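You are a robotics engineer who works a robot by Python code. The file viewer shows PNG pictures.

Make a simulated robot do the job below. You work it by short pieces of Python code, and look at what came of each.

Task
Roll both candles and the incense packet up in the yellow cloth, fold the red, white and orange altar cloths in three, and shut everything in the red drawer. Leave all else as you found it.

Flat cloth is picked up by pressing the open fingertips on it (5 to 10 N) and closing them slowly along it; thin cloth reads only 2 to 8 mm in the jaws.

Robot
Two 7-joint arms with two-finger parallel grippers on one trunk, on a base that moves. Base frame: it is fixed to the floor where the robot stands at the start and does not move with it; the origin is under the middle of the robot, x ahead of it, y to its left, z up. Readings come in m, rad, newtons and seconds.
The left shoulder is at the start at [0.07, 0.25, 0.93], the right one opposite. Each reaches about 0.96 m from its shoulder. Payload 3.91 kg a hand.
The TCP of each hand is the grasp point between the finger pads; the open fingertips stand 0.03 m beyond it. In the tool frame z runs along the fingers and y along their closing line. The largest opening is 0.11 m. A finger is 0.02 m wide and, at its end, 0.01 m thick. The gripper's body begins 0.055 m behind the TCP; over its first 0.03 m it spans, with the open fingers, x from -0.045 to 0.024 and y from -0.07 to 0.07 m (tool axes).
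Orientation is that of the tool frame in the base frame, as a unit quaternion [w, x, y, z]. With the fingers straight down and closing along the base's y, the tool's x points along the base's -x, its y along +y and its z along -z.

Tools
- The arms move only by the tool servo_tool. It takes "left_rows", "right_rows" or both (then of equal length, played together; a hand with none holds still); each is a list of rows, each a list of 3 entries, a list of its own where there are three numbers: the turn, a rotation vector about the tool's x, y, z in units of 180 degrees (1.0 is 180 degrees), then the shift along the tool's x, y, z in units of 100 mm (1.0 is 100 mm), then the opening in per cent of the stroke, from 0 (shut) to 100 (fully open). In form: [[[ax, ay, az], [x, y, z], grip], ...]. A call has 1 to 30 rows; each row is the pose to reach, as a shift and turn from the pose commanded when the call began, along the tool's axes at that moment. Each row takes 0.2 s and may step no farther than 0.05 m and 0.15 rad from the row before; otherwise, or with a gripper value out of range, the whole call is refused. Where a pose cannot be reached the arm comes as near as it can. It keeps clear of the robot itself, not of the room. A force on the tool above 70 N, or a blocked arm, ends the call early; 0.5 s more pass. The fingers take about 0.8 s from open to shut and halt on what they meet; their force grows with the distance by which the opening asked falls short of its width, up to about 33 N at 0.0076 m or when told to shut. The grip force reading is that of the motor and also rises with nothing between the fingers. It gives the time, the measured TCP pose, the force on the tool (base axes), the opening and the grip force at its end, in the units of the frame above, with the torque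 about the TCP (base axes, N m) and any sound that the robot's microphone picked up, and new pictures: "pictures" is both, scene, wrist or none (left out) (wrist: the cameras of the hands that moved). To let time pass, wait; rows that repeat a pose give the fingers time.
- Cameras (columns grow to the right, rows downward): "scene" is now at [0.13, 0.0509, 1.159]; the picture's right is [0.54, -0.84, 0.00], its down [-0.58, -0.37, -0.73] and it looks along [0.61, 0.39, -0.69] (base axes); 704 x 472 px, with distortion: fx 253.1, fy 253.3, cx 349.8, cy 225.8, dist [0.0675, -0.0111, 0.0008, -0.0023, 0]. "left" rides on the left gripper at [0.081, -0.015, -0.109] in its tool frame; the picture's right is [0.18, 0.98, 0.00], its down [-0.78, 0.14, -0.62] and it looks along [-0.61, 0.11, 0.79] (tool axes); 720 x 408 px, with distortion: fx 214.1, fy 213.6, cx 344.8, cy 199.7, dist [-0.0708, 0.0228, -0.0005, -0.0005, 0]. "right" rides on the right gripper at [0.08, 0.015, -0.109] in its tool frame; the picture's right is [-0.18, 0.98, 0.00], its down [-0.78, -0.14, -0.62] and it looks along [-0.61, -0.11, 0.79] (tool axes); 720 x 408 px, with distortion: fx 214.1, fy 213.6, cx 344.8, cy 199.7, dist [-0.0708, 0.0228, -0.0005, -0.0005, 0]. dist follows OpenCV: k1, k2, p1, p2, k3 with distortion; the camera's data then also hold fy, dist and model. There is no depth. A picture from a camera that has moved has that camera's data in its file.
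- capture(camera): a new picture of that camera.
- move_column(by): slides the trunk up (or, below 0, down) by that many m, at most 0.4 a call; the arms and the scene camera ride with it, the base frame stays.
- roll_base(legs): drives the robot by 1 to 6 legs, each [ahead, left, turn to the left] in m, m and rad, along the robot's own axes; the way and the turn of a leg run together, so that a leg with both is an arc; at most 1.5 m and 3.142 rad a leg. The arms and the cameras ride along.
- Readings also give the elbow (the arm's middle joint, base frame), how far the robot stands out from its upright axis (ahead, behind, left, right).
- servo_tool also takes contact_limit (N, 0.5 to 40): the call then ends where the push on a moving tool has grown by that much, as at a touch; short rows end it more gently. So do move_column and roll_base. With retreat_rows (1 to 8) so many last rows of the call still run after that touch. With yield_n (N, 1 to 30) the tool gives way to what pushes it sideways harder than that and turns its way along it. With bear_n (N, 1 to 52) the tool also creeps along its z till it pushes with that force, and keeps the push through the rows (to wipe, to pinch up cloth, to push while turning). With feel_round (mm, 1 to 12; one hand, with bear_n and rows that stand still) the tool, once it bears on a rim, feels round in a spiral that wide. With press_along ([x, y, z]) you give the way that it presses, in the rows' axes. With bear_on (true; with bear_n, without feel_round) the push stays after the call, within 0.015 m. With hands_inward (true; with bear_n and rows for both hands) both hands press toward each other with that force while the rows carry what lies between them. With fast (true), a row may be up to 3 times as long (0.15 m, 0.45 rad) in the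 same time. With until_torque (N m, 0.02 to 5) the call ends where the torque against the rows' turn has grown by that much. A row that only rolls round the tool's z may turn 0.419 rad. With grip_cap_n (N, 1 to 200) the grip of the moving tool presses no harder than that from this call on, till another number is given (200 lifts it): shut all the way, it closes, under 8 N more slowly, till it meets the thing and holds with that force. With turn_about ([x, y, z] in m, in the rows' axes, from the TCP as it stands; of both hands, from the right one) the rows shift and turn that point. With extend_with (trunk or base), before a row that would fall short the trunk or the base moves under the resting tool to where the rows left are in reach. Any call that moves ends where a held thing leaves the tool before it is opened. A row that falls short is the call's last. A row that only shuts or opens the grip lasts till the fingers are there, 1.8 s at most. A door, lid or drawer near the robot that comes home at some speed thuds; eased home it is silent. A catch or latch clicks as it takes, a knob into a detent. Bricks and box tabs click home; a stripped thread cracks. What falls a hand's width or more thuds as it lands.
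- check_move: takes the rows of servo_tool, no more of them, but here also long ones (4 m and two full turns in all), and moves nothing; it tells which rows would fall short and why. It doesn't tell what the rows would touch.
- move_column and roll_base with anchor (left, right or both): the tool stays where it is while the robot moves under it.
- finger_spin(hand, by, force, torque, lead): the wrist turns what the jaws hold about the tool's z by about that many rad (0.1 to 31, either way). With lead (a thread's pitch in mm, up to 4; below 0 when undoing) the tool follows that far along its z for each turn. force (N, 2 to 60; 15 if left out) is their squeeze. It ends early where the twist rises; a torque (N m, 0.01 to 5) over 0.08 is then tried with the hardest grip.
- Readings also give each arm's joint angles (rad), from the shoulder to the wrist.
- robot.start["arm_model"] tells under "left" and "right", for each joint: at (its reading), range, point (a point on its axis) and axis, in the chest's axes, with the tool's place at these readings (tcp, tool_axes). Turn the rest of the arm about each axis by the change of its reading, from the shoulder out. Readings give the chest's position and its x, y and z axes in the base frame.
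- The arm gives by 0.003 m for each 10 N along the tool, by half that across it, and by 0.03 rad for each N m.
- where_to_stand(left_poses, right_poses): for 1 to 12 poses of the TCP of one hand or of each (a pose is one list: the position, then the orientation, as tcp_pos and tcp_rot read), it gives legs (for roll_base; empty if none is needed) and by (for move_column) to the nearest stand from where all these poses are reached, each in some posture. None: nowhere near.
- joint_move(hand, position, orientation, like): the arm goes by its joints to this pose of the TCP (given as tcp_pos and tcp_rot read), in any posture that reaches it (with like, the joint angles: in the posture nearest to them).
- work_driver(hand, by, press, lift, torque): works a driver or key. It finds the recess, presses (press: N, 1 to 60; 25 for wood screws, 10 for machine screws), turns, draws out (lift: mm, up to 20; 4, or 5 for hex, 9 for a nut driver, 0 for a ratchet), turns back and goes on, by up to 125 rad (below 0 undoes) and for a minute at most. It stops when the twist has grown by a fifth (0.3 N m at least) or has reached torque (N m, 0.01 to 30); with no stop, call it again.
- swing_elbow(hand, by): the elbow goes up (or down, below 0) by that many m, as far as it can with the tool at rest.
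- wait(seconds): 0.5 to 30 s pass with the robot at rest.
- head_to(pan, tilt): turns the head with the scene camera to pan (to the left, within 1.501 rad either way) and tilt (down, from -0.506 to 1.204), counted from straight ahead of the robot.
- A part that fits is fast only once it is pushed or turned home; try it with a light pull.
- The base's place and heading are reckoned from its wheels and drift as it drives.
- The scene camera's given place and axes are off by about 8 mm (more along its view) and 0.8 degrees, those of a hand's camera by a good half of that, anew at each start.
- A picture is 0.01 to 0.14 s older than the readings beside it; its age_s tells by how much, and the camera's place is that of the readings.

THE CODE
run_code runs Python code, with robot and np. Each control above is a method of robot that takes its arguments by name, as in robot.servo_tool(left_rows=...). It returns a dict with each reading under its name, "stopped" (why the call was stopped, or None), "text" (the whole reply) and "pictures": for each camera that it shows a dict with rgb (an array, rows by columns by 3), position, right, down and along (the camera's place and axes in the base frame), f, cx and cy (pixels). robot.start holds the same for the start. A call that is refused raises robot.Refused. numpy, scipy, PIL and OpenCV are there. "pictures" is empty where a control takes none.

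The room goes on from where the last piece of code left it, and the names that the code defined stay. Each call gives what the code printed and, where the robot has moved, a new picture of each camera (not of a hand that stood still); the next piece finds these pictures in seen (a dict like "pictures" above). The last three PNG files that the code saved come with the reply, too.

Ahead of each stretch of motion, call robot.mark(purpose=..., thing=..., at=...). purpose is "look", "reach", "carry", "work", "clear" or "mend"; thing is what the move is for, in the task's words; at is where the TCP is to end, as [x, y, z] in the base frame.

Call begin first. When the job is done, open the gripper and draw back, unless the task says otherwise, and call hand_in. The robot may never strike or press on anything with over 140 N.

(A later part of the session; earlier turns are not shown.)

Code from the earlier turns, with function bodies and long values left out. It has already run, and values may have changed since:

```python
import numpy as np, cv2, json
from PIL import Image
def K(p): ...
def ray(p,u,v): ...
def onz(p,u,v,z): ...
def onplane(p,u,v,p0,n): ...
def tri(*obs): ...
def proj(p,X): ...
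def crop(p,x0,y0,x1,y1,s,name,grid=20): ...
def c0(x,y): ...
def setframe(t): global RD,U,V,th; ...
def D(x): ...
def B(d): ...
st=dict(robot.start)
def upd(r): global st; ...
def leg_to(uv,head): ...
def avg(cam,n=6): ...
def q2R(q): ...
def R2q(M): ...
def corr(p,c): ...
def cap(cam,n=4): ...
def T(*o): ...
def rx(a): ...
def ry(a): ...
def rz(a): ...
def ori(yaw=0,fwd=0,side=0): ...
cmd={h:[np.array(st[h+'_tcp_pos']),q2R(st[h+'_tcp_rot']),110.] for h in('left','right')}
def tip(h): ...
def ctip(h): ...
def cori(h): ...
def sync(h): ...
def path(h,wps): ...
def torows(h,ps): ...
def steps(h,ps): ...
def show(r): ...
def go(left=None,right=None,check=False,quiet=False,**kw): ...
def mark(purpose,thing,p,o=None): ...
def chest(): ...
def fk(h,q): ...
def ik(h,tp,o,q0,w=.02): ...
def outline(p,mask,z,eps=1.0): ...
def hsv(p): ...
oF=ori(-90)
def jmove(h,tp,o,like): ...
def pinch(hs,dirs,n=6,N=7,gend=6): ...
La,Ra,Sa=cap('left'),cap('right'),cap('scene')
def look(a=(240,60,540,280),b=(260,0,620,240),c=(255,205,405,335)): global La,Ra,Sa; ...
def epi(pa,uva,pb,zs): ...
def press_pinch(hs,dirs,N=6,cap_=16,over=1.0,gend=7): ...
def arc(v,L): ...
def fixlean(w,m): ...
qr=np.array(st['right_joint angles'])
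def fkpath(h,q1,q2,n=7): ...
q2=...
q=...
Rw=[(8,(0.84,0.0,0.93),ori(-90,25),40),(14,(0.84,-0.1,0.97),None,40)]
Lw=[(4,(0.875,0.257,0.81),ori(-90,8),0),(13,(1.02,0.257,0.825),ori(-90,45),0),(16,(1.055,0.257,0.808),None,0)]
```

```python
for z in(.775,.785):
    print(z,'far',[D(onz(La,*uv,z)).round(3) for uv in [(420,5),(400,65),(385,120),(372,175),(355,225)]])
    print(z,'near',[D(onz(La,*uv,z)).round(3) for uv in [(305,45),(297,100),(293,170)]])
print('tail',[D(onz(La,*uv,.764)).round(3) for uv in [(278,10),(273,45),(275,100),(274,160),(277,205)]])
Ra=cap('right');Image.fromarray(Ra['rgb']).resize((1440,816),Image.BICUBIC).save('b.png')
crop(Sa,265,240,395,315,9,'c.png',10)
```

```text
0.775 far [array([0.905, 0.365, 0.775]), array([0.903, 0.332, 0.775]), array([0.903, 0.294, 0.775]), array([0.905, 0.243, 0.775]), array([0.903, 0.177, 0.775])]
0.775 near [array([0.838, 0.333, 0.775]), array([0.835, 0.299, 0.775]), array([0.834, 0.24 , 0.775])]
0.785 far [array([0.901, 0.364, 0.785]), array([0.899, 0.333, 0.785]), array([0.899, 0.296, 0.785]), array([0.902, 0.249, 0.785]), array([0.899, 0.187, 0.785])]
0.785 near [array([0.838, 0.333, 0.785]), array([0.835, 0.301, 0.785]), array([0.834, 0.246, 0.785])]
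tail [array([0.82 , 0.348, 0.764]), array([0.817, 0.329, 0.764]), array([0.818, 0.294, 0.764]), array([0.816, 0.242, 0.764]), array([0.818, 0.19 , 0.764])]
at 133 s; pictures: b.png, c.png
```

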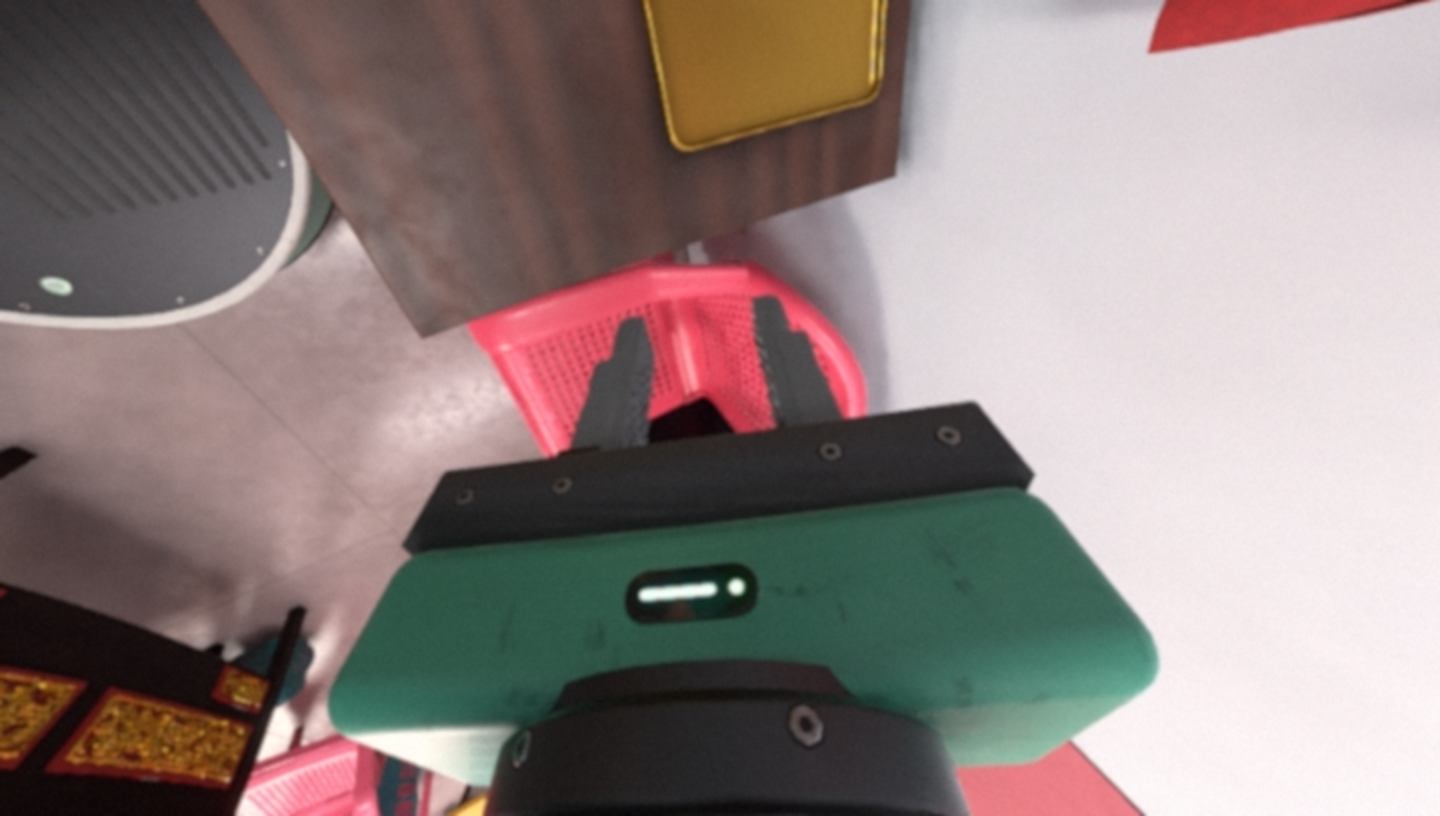

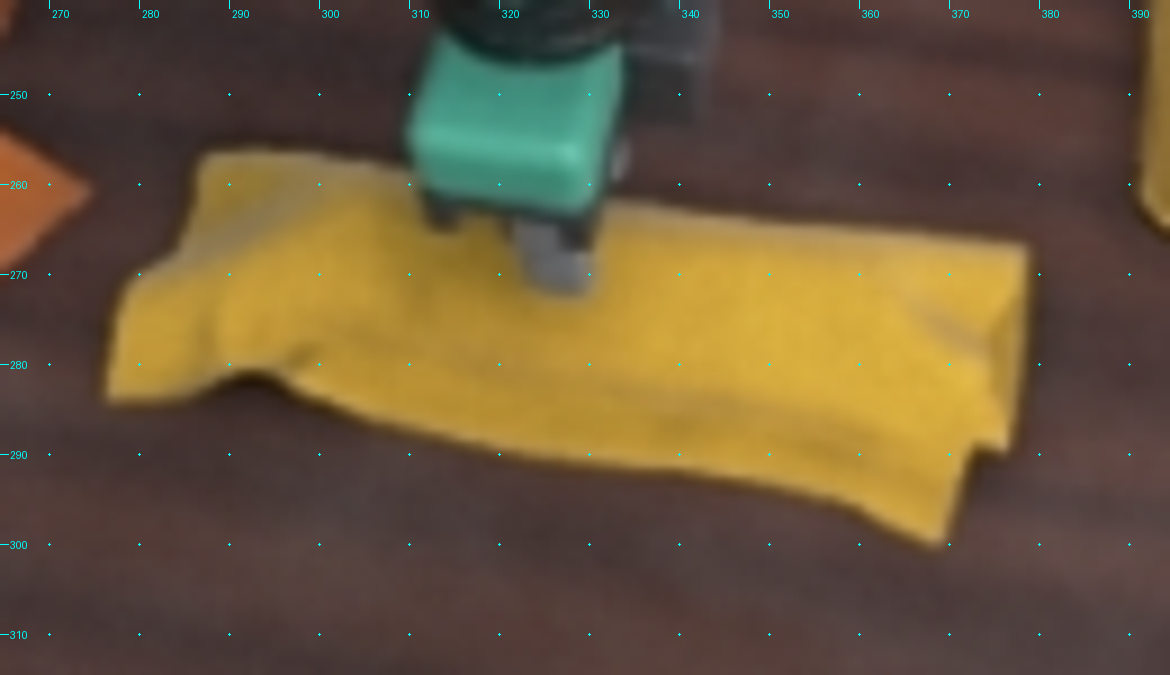

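```python
sync('left');cmd['left'][2]=42
print([D(onz(Sa,*uv,.764)).round(3) for uv in [(276,284),(285,283.5),(291,281),(297,282.5),(305,286.5),(320,289.5),(345,292.5),(358,295.5),(364,298.5),(369,300)]])
print([D(onz(Sa,*uv,.772)).round(3) for uv in [(376.5,289.5),(378.5,267),(287,257)]])
Lw=[(5,(0.835,0.335,0.815),oF,24),(10,(0.819,0.368,0.79),None,24),(14,(0.819,0.368,0.782),None,24)]
Rw=[(9,(0.815,0.12,0.83),ori(-90,4),26),(14,(0.811,0.155,0.782),oF,26)]
go(left=Lw,right=Rw,check=True)
mark("mend","yellow cloth's tail",(0.811,0.155,0.762),oF)
r=go(left=Lw,right=Rw)
look(a=(260,60,500,240),b=(260,40,500,230),c=None)
```

```text
[array([0.807, 0.395, 0.764]), array([0.813, 0.371, 0.764]), array([0.823, 0.357, 0.764]), array([0.821, 0.339, 0.764]), array([0.812, 0.314, 0.764]), array([0.81 , 0.271, 0.764]), array([0.812, 0.201, 0.764]), array([0.809, 0.165, 0.764]), array([0.803, 0.148, 0.764]), array([0.801, 0.134, 0.764])]
[array([0.831, 0.117, 0.772]), array([0.905, 0.117, 0.772]), array([0.896, 0.393, 0.772])]
left steps 0.023 0.022
right steps 0.04 0.041
every row is in reach
t 136.8 stopped: None
left tip [0.8193 0.3674 0.7822] w 0.0244 gf 0.0 F [0.2 0.  0.2] q [1.318, 0.916, -1.71, 1.962, 1.288, -1.321, -0.471] elb [0.63 0.68 1.1 ]
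right tip [0.8099 0.1532 0.7811] w 0.0274 gf 0.1 F [-0.3 -0.1  0.2] q [1.361, 0.239, -1.763, 1.703, -1.808, 1.365, -0.07] elb [ 0.76 -0.21  1.08]
  > left joints allow a turn about the tool's z of: [2.443, -3.491]
  > right joints allow a turn about the tool's z of: [3.491, -2.967]
at 137 s; pictures: scene, right, left, a.png, b.png
```

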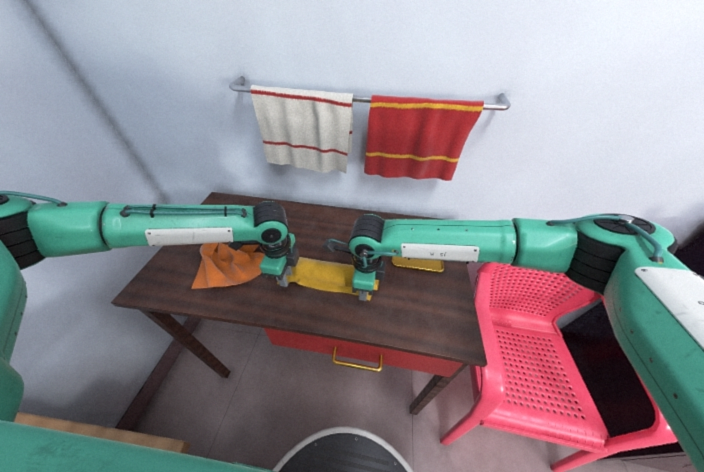

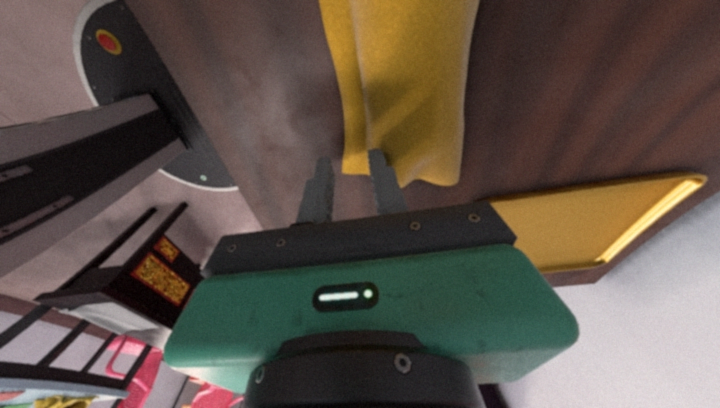

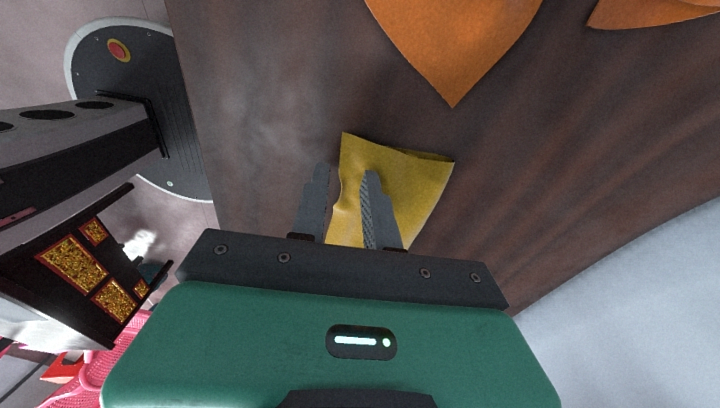

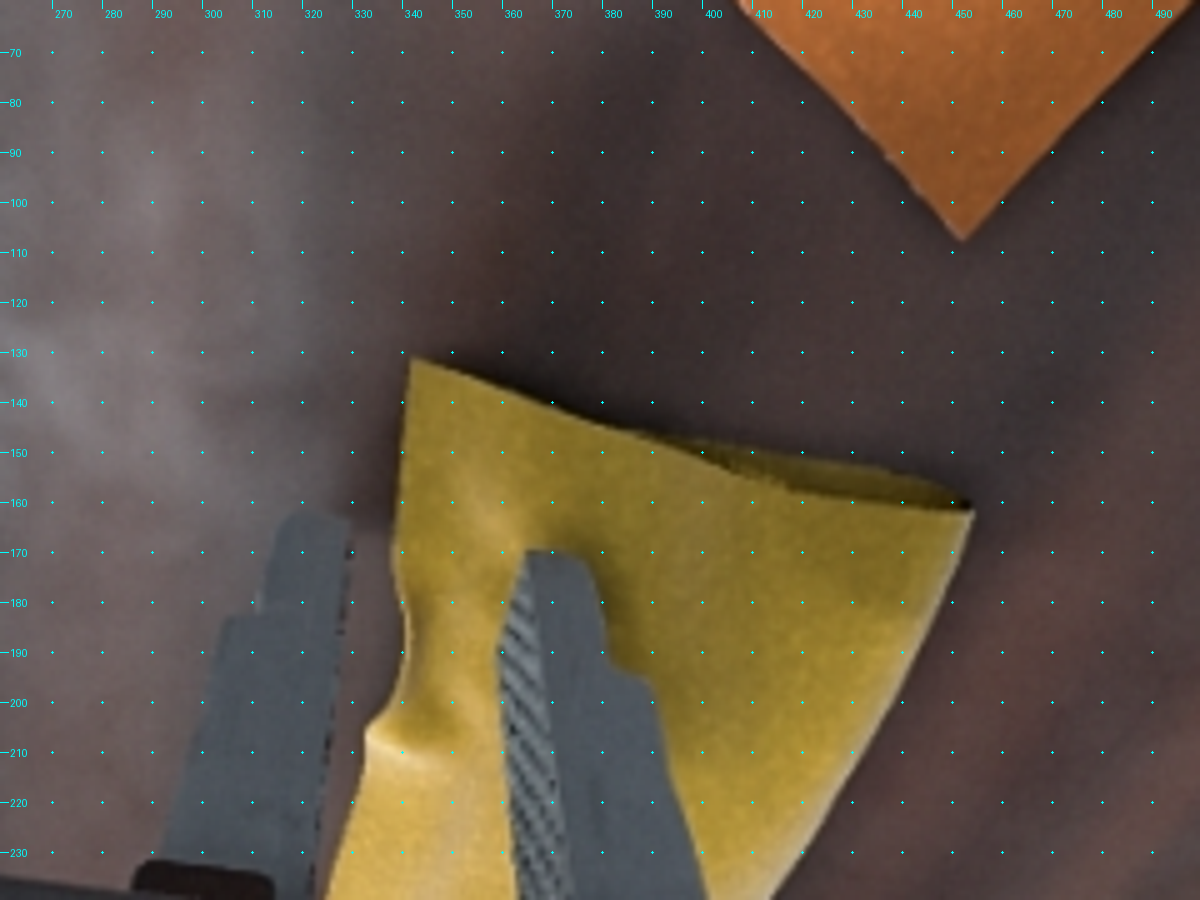

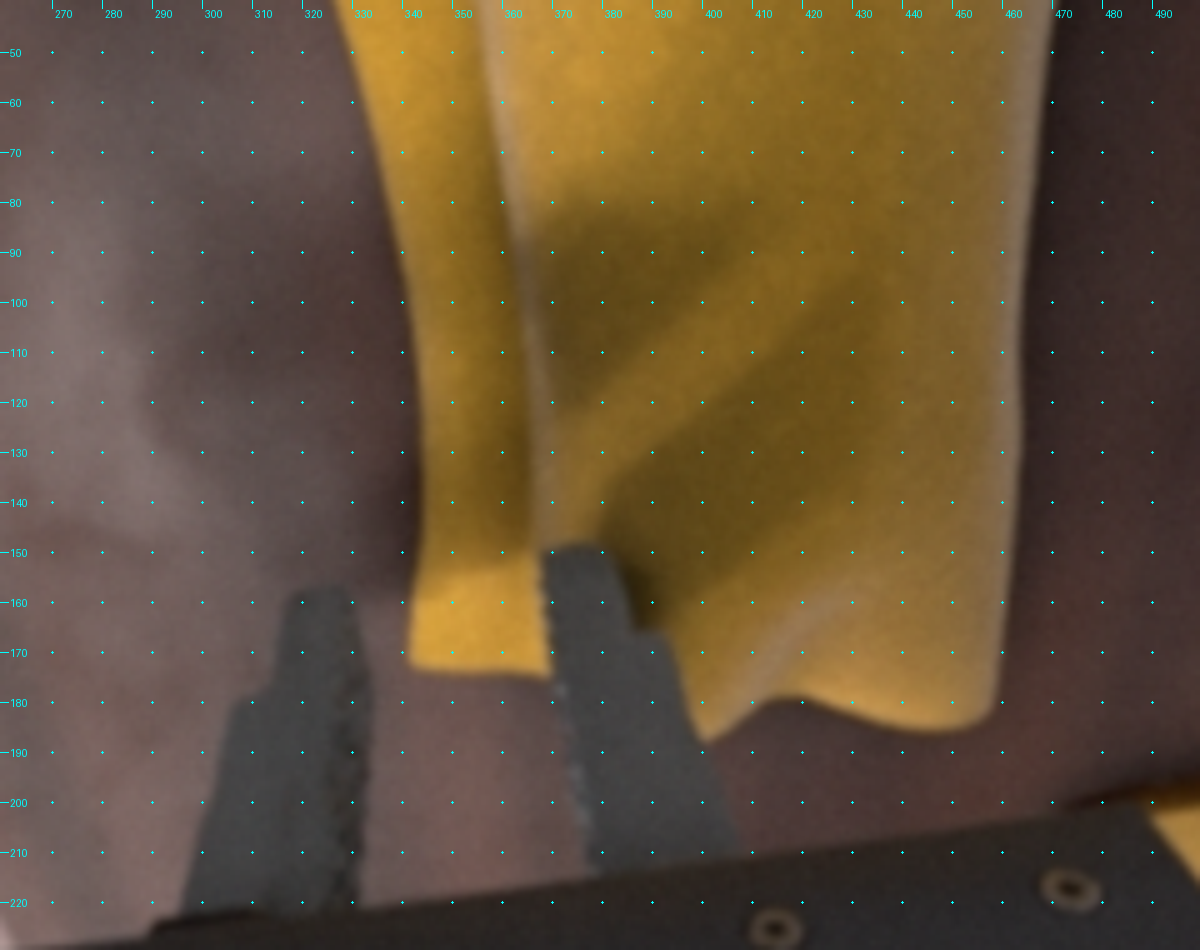

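```python
go(left=[(4,(0.820,0.367,0.7665),oF,24)],right=[(4,(0.8145,0.153,0.764),oF,26)],quiet=True)
r=press_pinch(['left','right'],[(1,0,0),(1,0,0)],N=5,cap_=14,over=.8)
look(a=(260,60,500,240),b=(260,40,500,230),c=None)
```

```text
t 140.5 stopped: None
left tip [0.8266 0.3669 0.7646] w 0.0019 gf 13.4 F [-0.3 -0.7  3.5] q [1.288, 0.899, -1.714, 1.918, 1.265, -1.29, -0.485] elb [0.64 0.67 1.09]
right tip [0.8214 0.1517 0.7619] w 0.0022 gf 17.0 F [0.1 0.5 4.3] q [1.337, 0.237, -1.775, 1.658, -1.833, 1.33, -0.108] elb [ 0.76 -0.21  1.07]
  > left joints allow a turn about the tool's z of: [2.443, -3.491]
  > right joints allow a turn about the tool's z of: [3.665, -2.793]
at 141 s; pictures: scene, right, left, a.png, b.png
```

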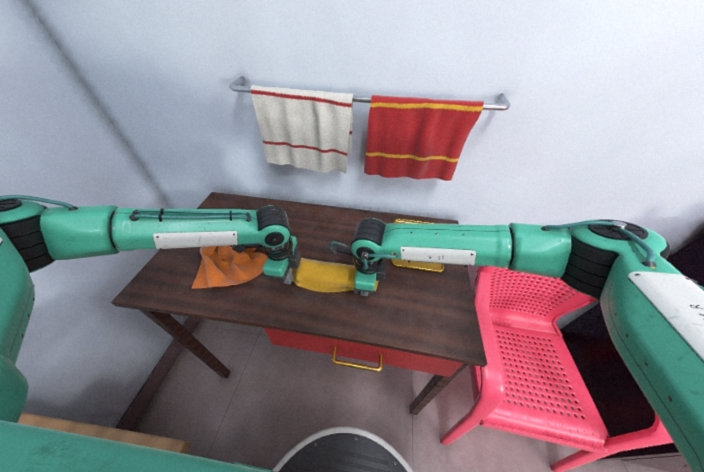

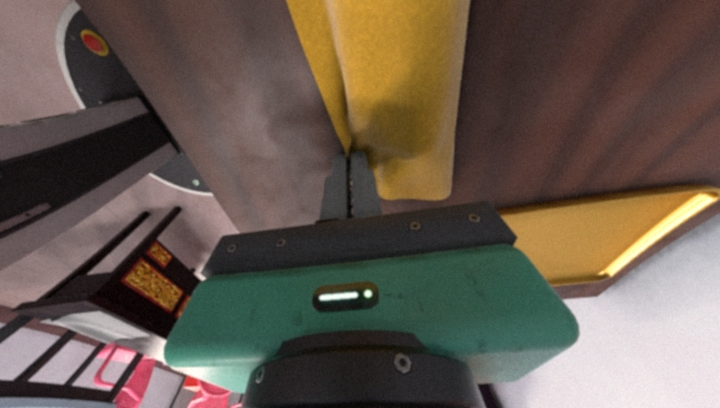

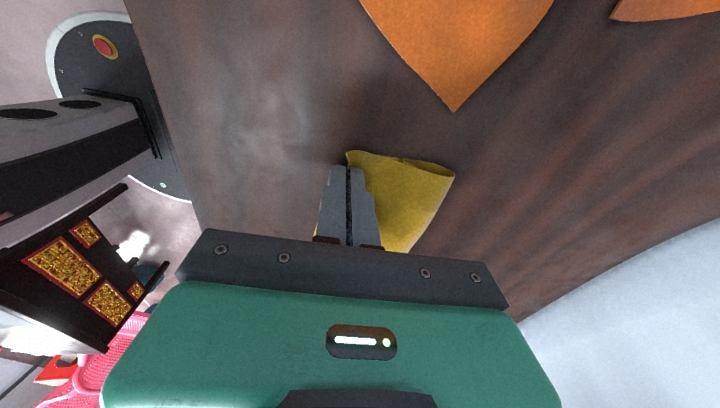

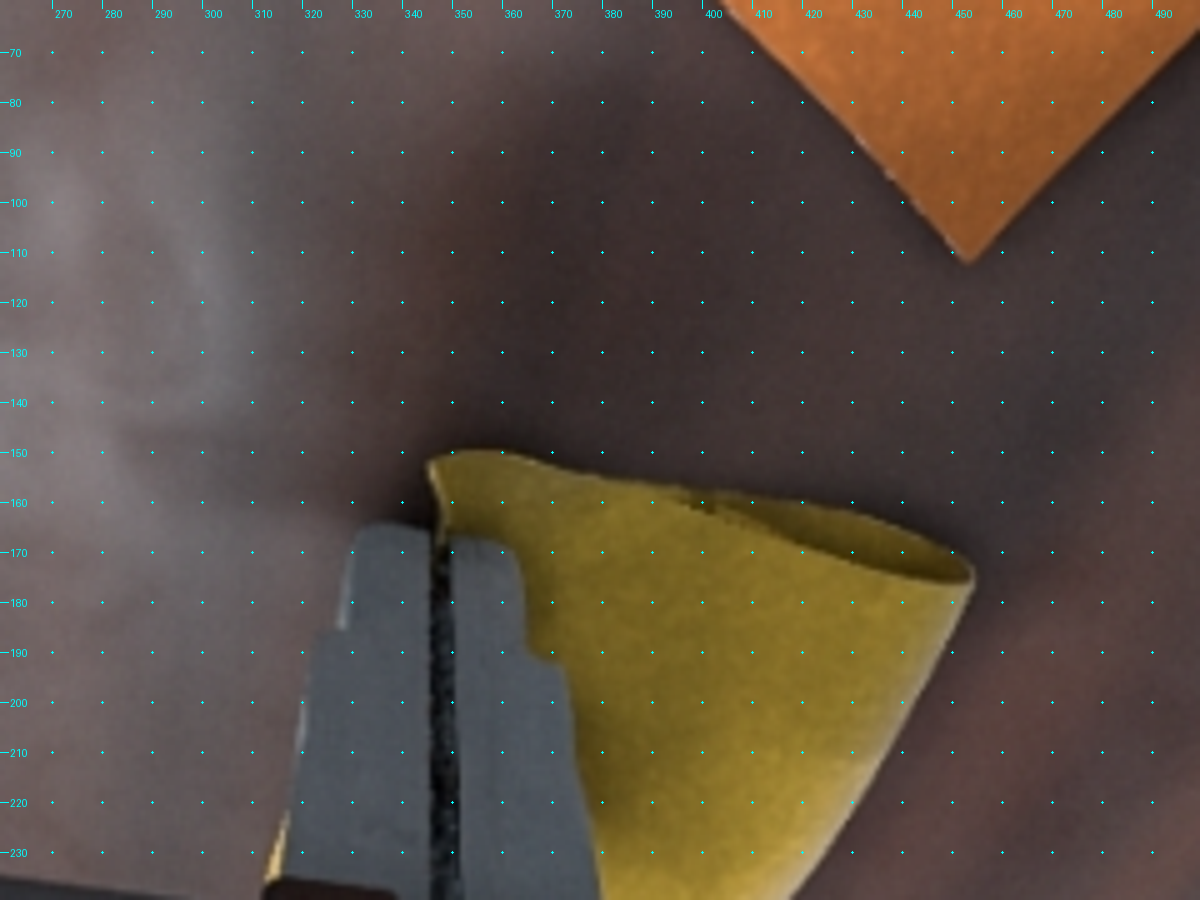

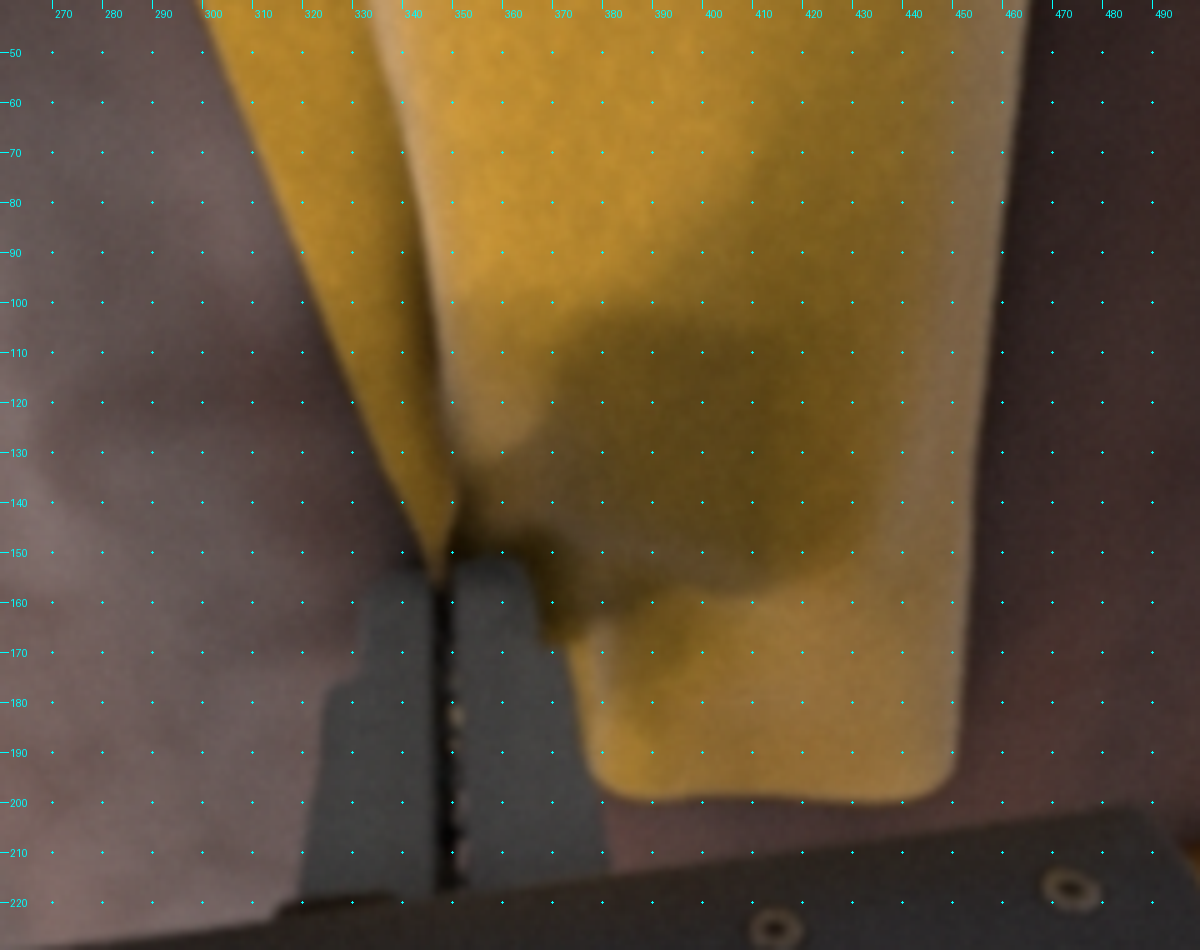

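```python
def unarc(v,L):
    w=[(3,(0.822,v,0.79),oF,0)]
    for k,a in enumerate([150,120,90,60,30,8]):
        t=np.radians(a);r=.0135;c=np.array([.889,.7765]);T_=c+r*np.array([np.sin(t),-np.cos(t)]);p=T_+(L-r*t)*np.array([np.cos(t),np.sin(t)])
        w.append((2*k+6,(p[0],v,p[1]),ori(-90,-2*k),0))
    return w
Lw=unarc(.367,.108)+[(18,(0.999,.367,.768),None,0)];Rw=unarc(.153,.115)+[(18,(1.007,.153,.767),None,0)]
go(left=Lw,right=Rw,check=True)
mark("mend","yellow cloth's outer turn",(1.007,0.153,0.767),ori(-90,-10))
go(left=Lw,right=Rw,quiet=True)
r=go(left=[(2,(0.998,.367,.771),None,18),(5,(1.005,.367,.80),oF,24),(11,(0.91,.345,.83),oF,26)],right=[(2,(1.006,.153,.77),None,18),(5,(1.012,.153,.80),oF,24),(11,(0.91,.153,.83),oF,26)])
look(a=(220,40,520,240),b=(220,0,520,230))
```

```text
left steps 0.026 0.017
right steps 0.028 0.017
every row is in reach
t 147.2 stopped: None
left tip [0.9104 0.3452 0.8283] w 0.0248 gf 0.0 F [0.3 0.4 0.3] q [1.4, 0.761, -1.642, 1.703, 1.417, -1.408, -0.607] elb [0.68 0.63 1.12]
right tip [0.9102 0.1534 0.8274] w 0.0252 gf 0.0 F [-0.2  0.2  0.1] q [1.438, 0.187, -1.7, 1.428, -1.686, 1.407, -0.312] elb [ 0.77 -0.19  1.12]
  > left joints allow a turn about the tool's z of: [2.269, -3.665]
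  > right joints allow a turn about the tool's z of: [3.316, -2.618]
at 147 s; pictures: scene, right, left, a.png, b.png, c.png
```

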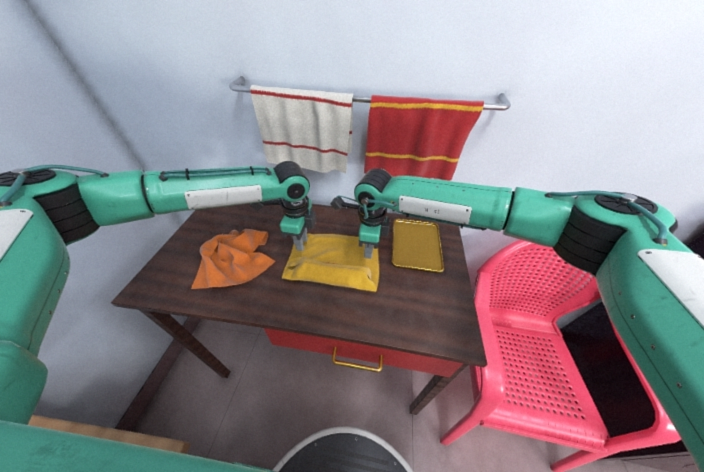

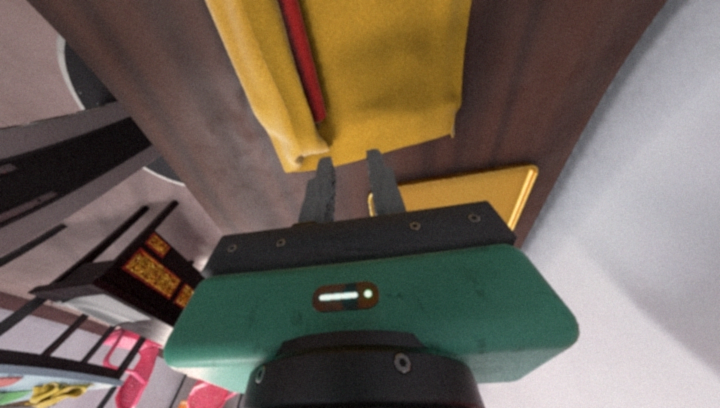

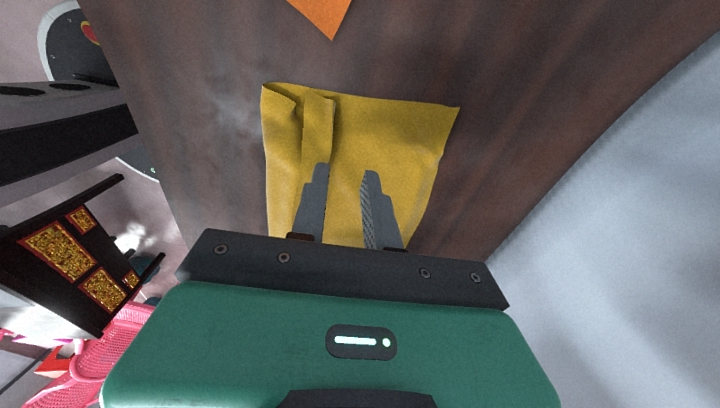

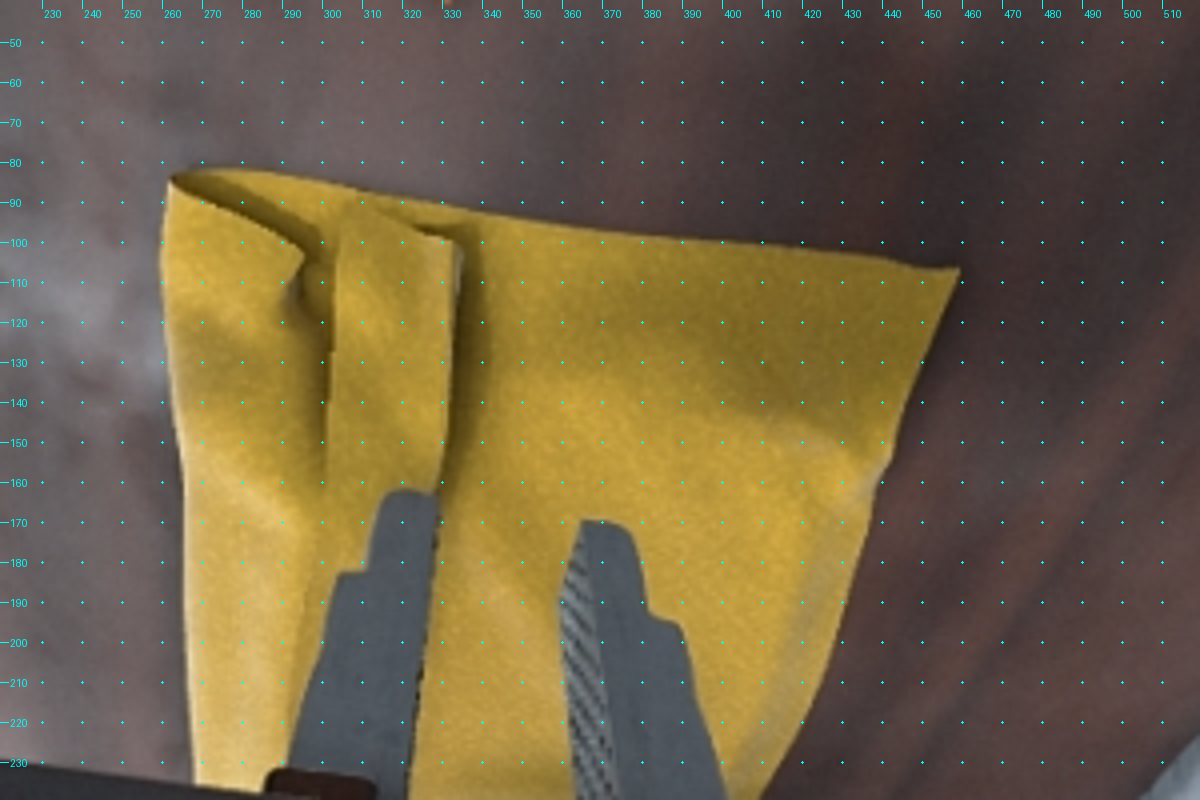

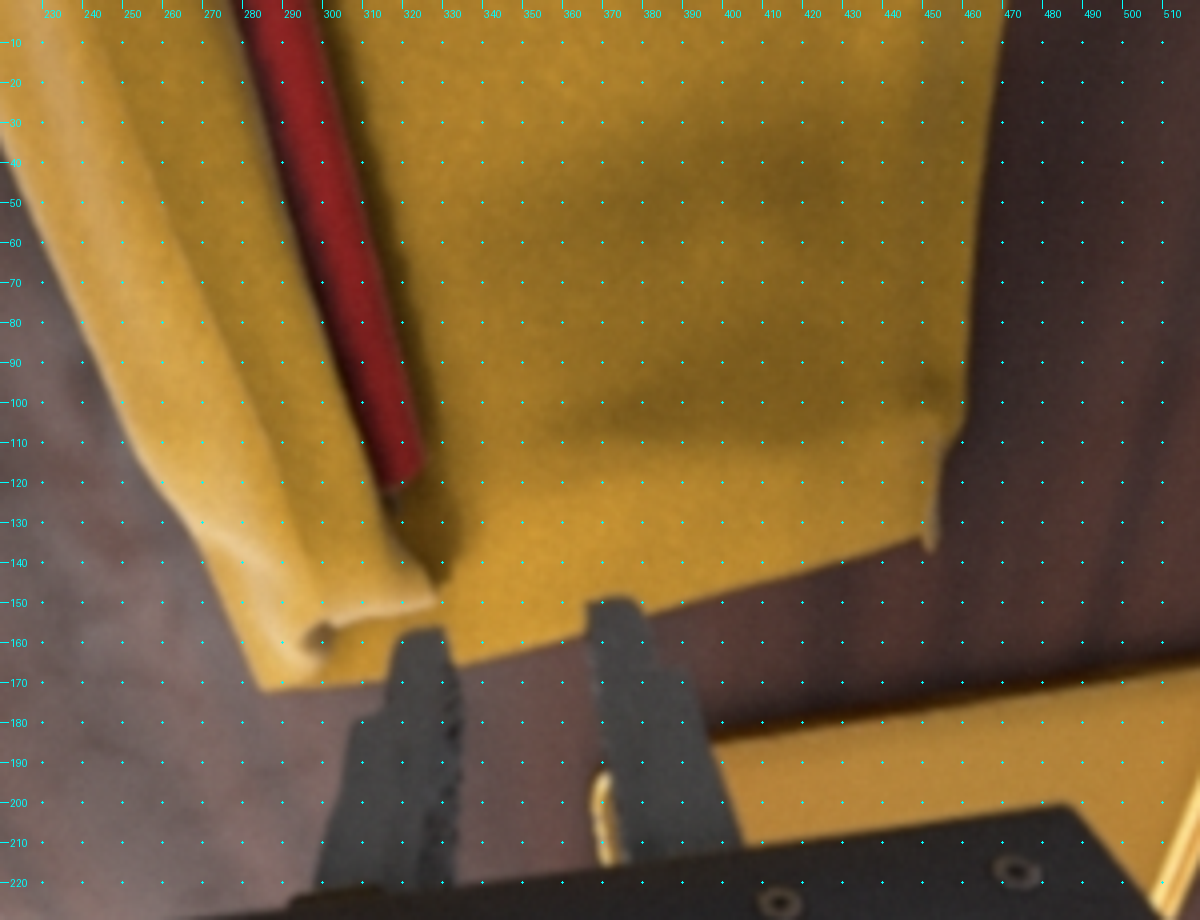

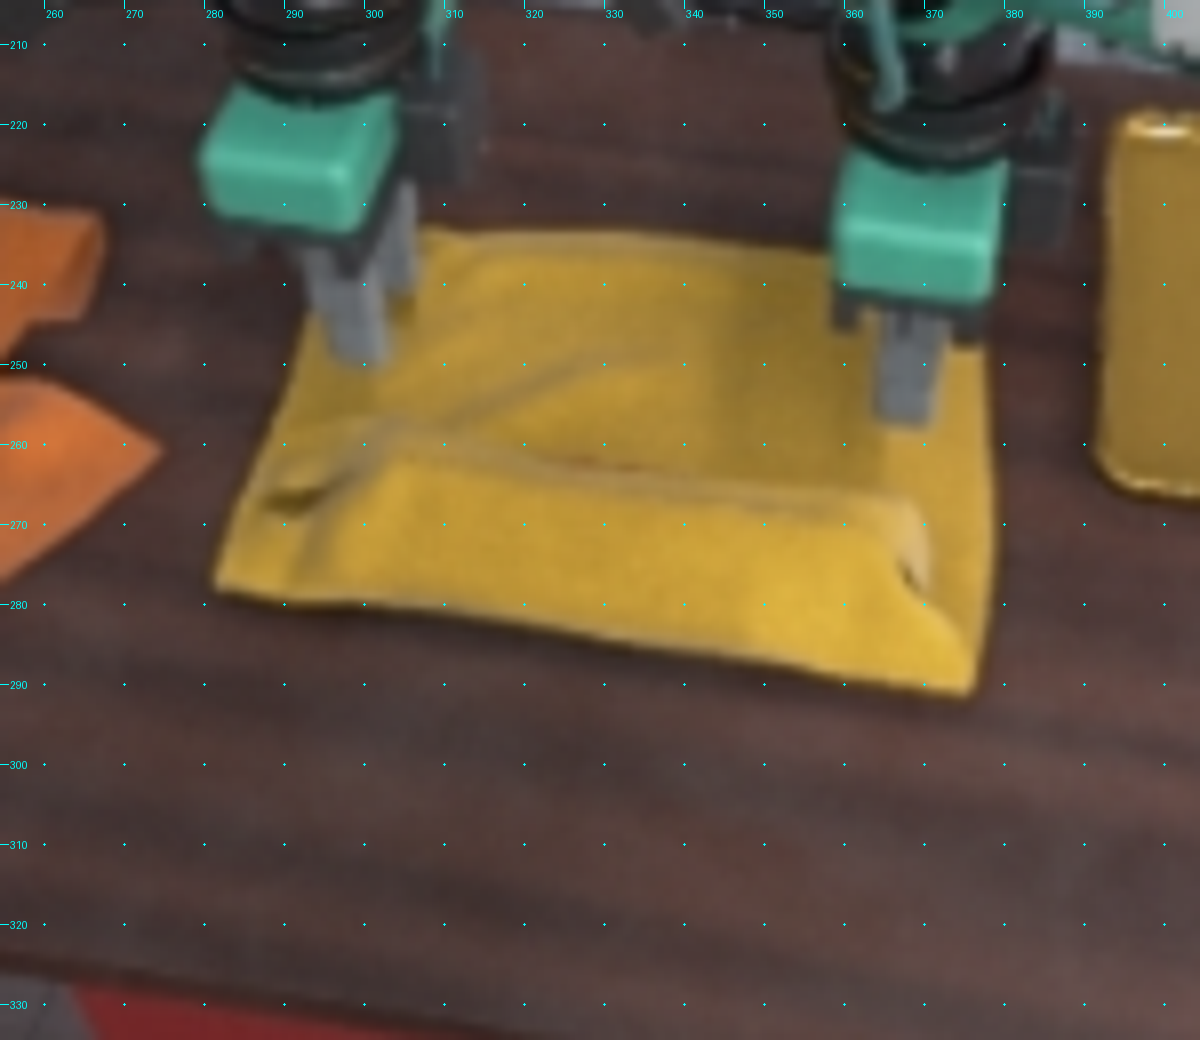

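```python
crop(La,250,70,350,190,10,'a.png',10);crop(Ra,265,100,345,180,12,'b.png',10);crop(Sa,275,245,385,295,12,'c.png',10)
print('L corner');epi(La,(305,90),Sa,[.765,.772,.78,.788])
print('L edge');epi(La,(302,135),Sa,[.765,.772,.78,.788])
print('L fold');epi(La,(333,100),Sa,[.765,.772,.78,.788])
print('R corner');epi(Ra,(301,156),Sa,[.765,.772,.78,.788])
print('R fold');epi(Ra,(329,149),Sa,[.765,.772,.78,.788])
print('R edge');epi(Ra,(265,70),Sa,[.78,.788,.795])
```

```text
L corner
    0.765 [0.87  0.387 0.765] [286.7 266. ]
    0.772 [0.871 0.388 0.772] [286.  264.2]
    0.78 [0.872 0.39  0.78 ] [285.1 262.2]
    0.788 [0.873 0.391 0.788] [284.3 260.2]
L edge
    0.765 [0.87  0.346 0.765] [300.2 267.8]
    0.772 [0.871 0.349 0.772] [299.1 266. ]
    0.78 [0.872 0.352 0.78 ] [297.8 263.9]
    0.788 [0.873 0.355 0.788] [296.5 261.8]
L fold
    0.765 [0.895 0.383 0.765] [290.8 259.3]
    0.772 [0.895 0.384 0.772] [290.  257.8]
    0.78 [0.895 0.386 0.78 ] [289.  256.1]
    0.788 [0.895 0.388 0.788] [288.  254.3]
R corner
    0.765 [0.854 0.134 0.765] [371.5 282.8]
    0.772 [0.856 0.137 0.772] [370.6 280.6]
    0.78 [0.859 0.14  0.78 ] [369.6 278.1]
    0.788 [0.861 0.144 0.788] [368.5 275.5]
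R fold
    0.765 [0.886 0.136 0.765] [371.8 273.2]
    0.772 [0.887 0.139 0.772] [370.9 271.3]
    0.78 [0.888 0.143 0.78 ] [369.9 269.2]
    0.788 [0.89  0.146 0.788] [368.9 267. ]
R edge
    0.78 [0.854 0.22  0.78 ] [341.2 275.5]
    0.788 [0.857 0.221 0.788] [341.2 273. ]
    0.795 [0.859 0.221 0.795] [341.2 270.8]
at 147 s; pictures: a.png, b.png, c.png
```

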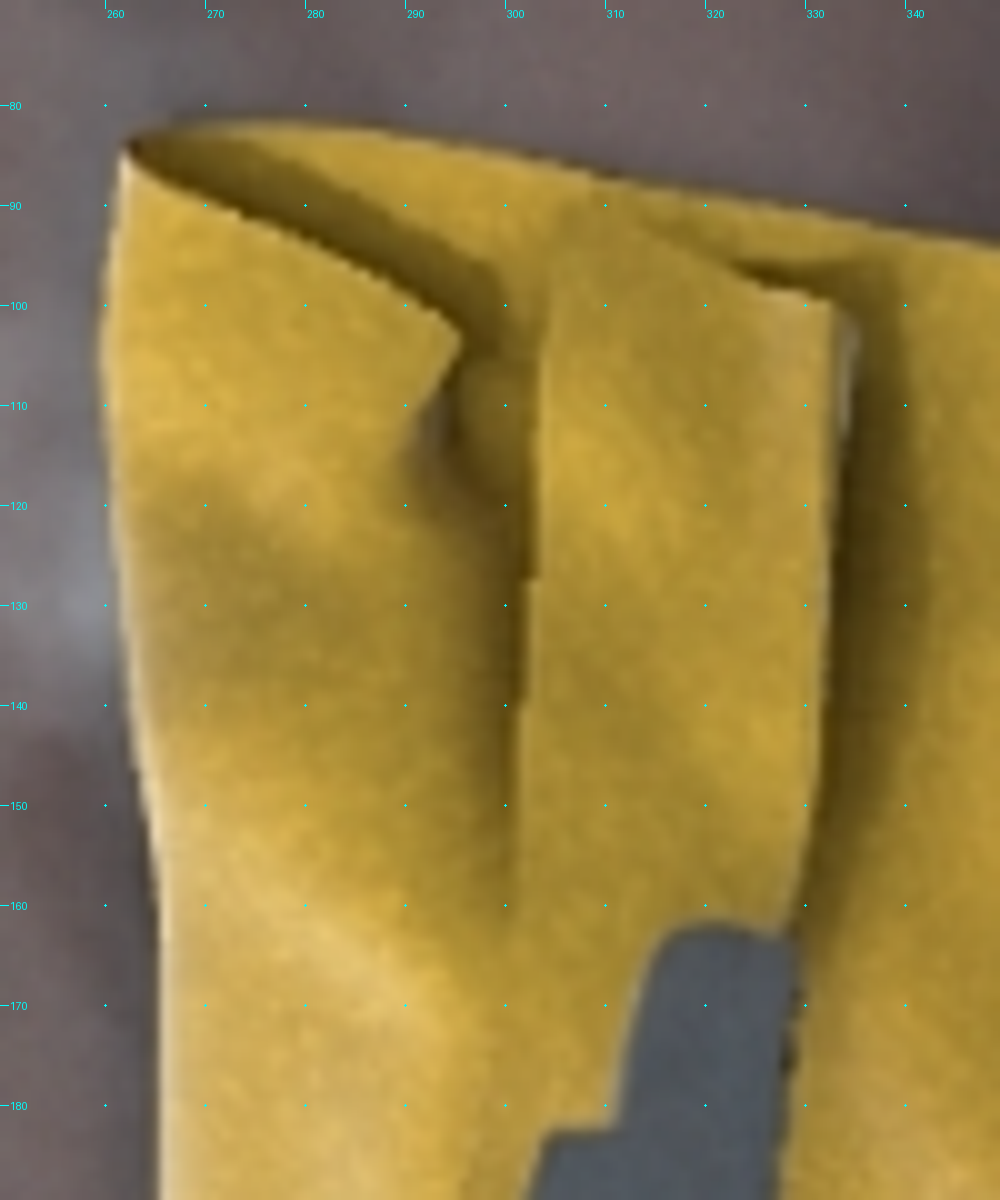

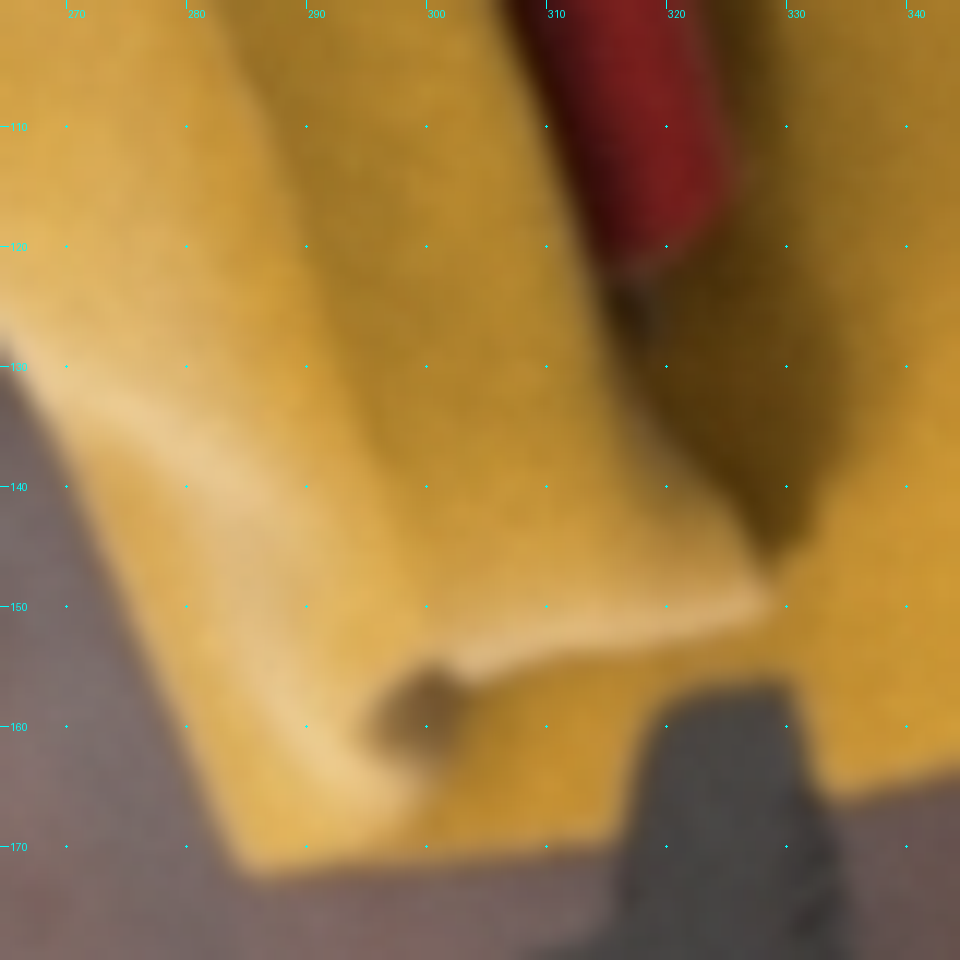

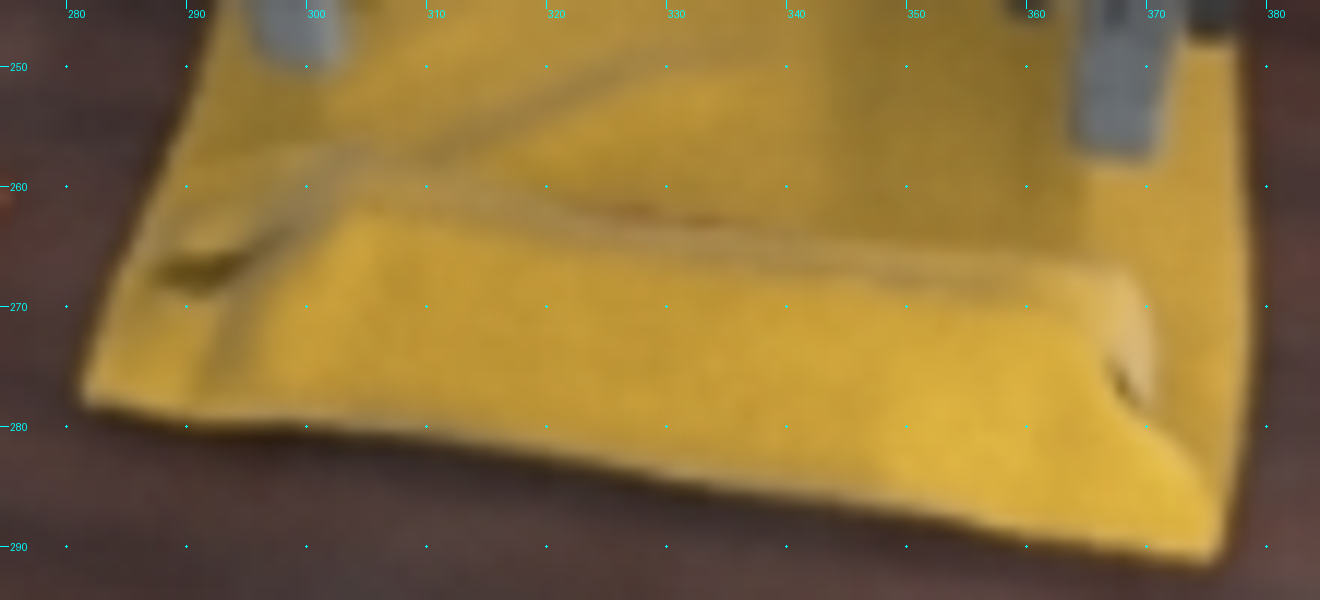

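```python
o7=ori(-90,40)
Lw=[(7,(0.862,0.362,0.803),o7,26),(11,(0.866,0.362,0.7805),None,26),(15,(0.890,0.362,0.7805),None,26)]
Rw=[(7,(0.852,0.151,0.803),o7,30),(11,(0.855,0.151,0.7805),None,30),(15,(0.880,0.151,0.7805),None,30)]
sync('left');sync('right')
go(left=Lw,right=Rw,check=True)
mark("mend","yellow cloth's inner rim",(0.88,0.151,0.78),o7)
r=go(left=Lw,right=Rw)
look(a=(290,90,440,230),b=(290,70,440,220),c=None)
```

```text
left steps 0.015 0.1
right steps 0.016 0.1
every row is in reach
t 150.7 stopped: None
left tip [0.8898 0.3615 0.7797] w 0.0248 gf 0.1 F [-0.2 -0.9  0.6] q [1.19, 0.955, -1.765, 2.087, 0.368, -1.112, -0.044] elb [0.61 0.68 1.07]
right tip [0.8798 0.1508 0.7809] w 0.03 gf 0.2 F [-0.6 -0.3  0.2] q [1.407, 0.192, -1.993, 1.834, -2.569, 1.375, 0.37] elb [ 0.77 -0.19  1.1 ]
  > left joints allow a turn about the tool's z of: [3.491, -4.712]
  > right joints allow a turn about the tool's z of: [2.967, -3.84]
at 151 s; pictures: scene, right, left, a.png, b.png
```

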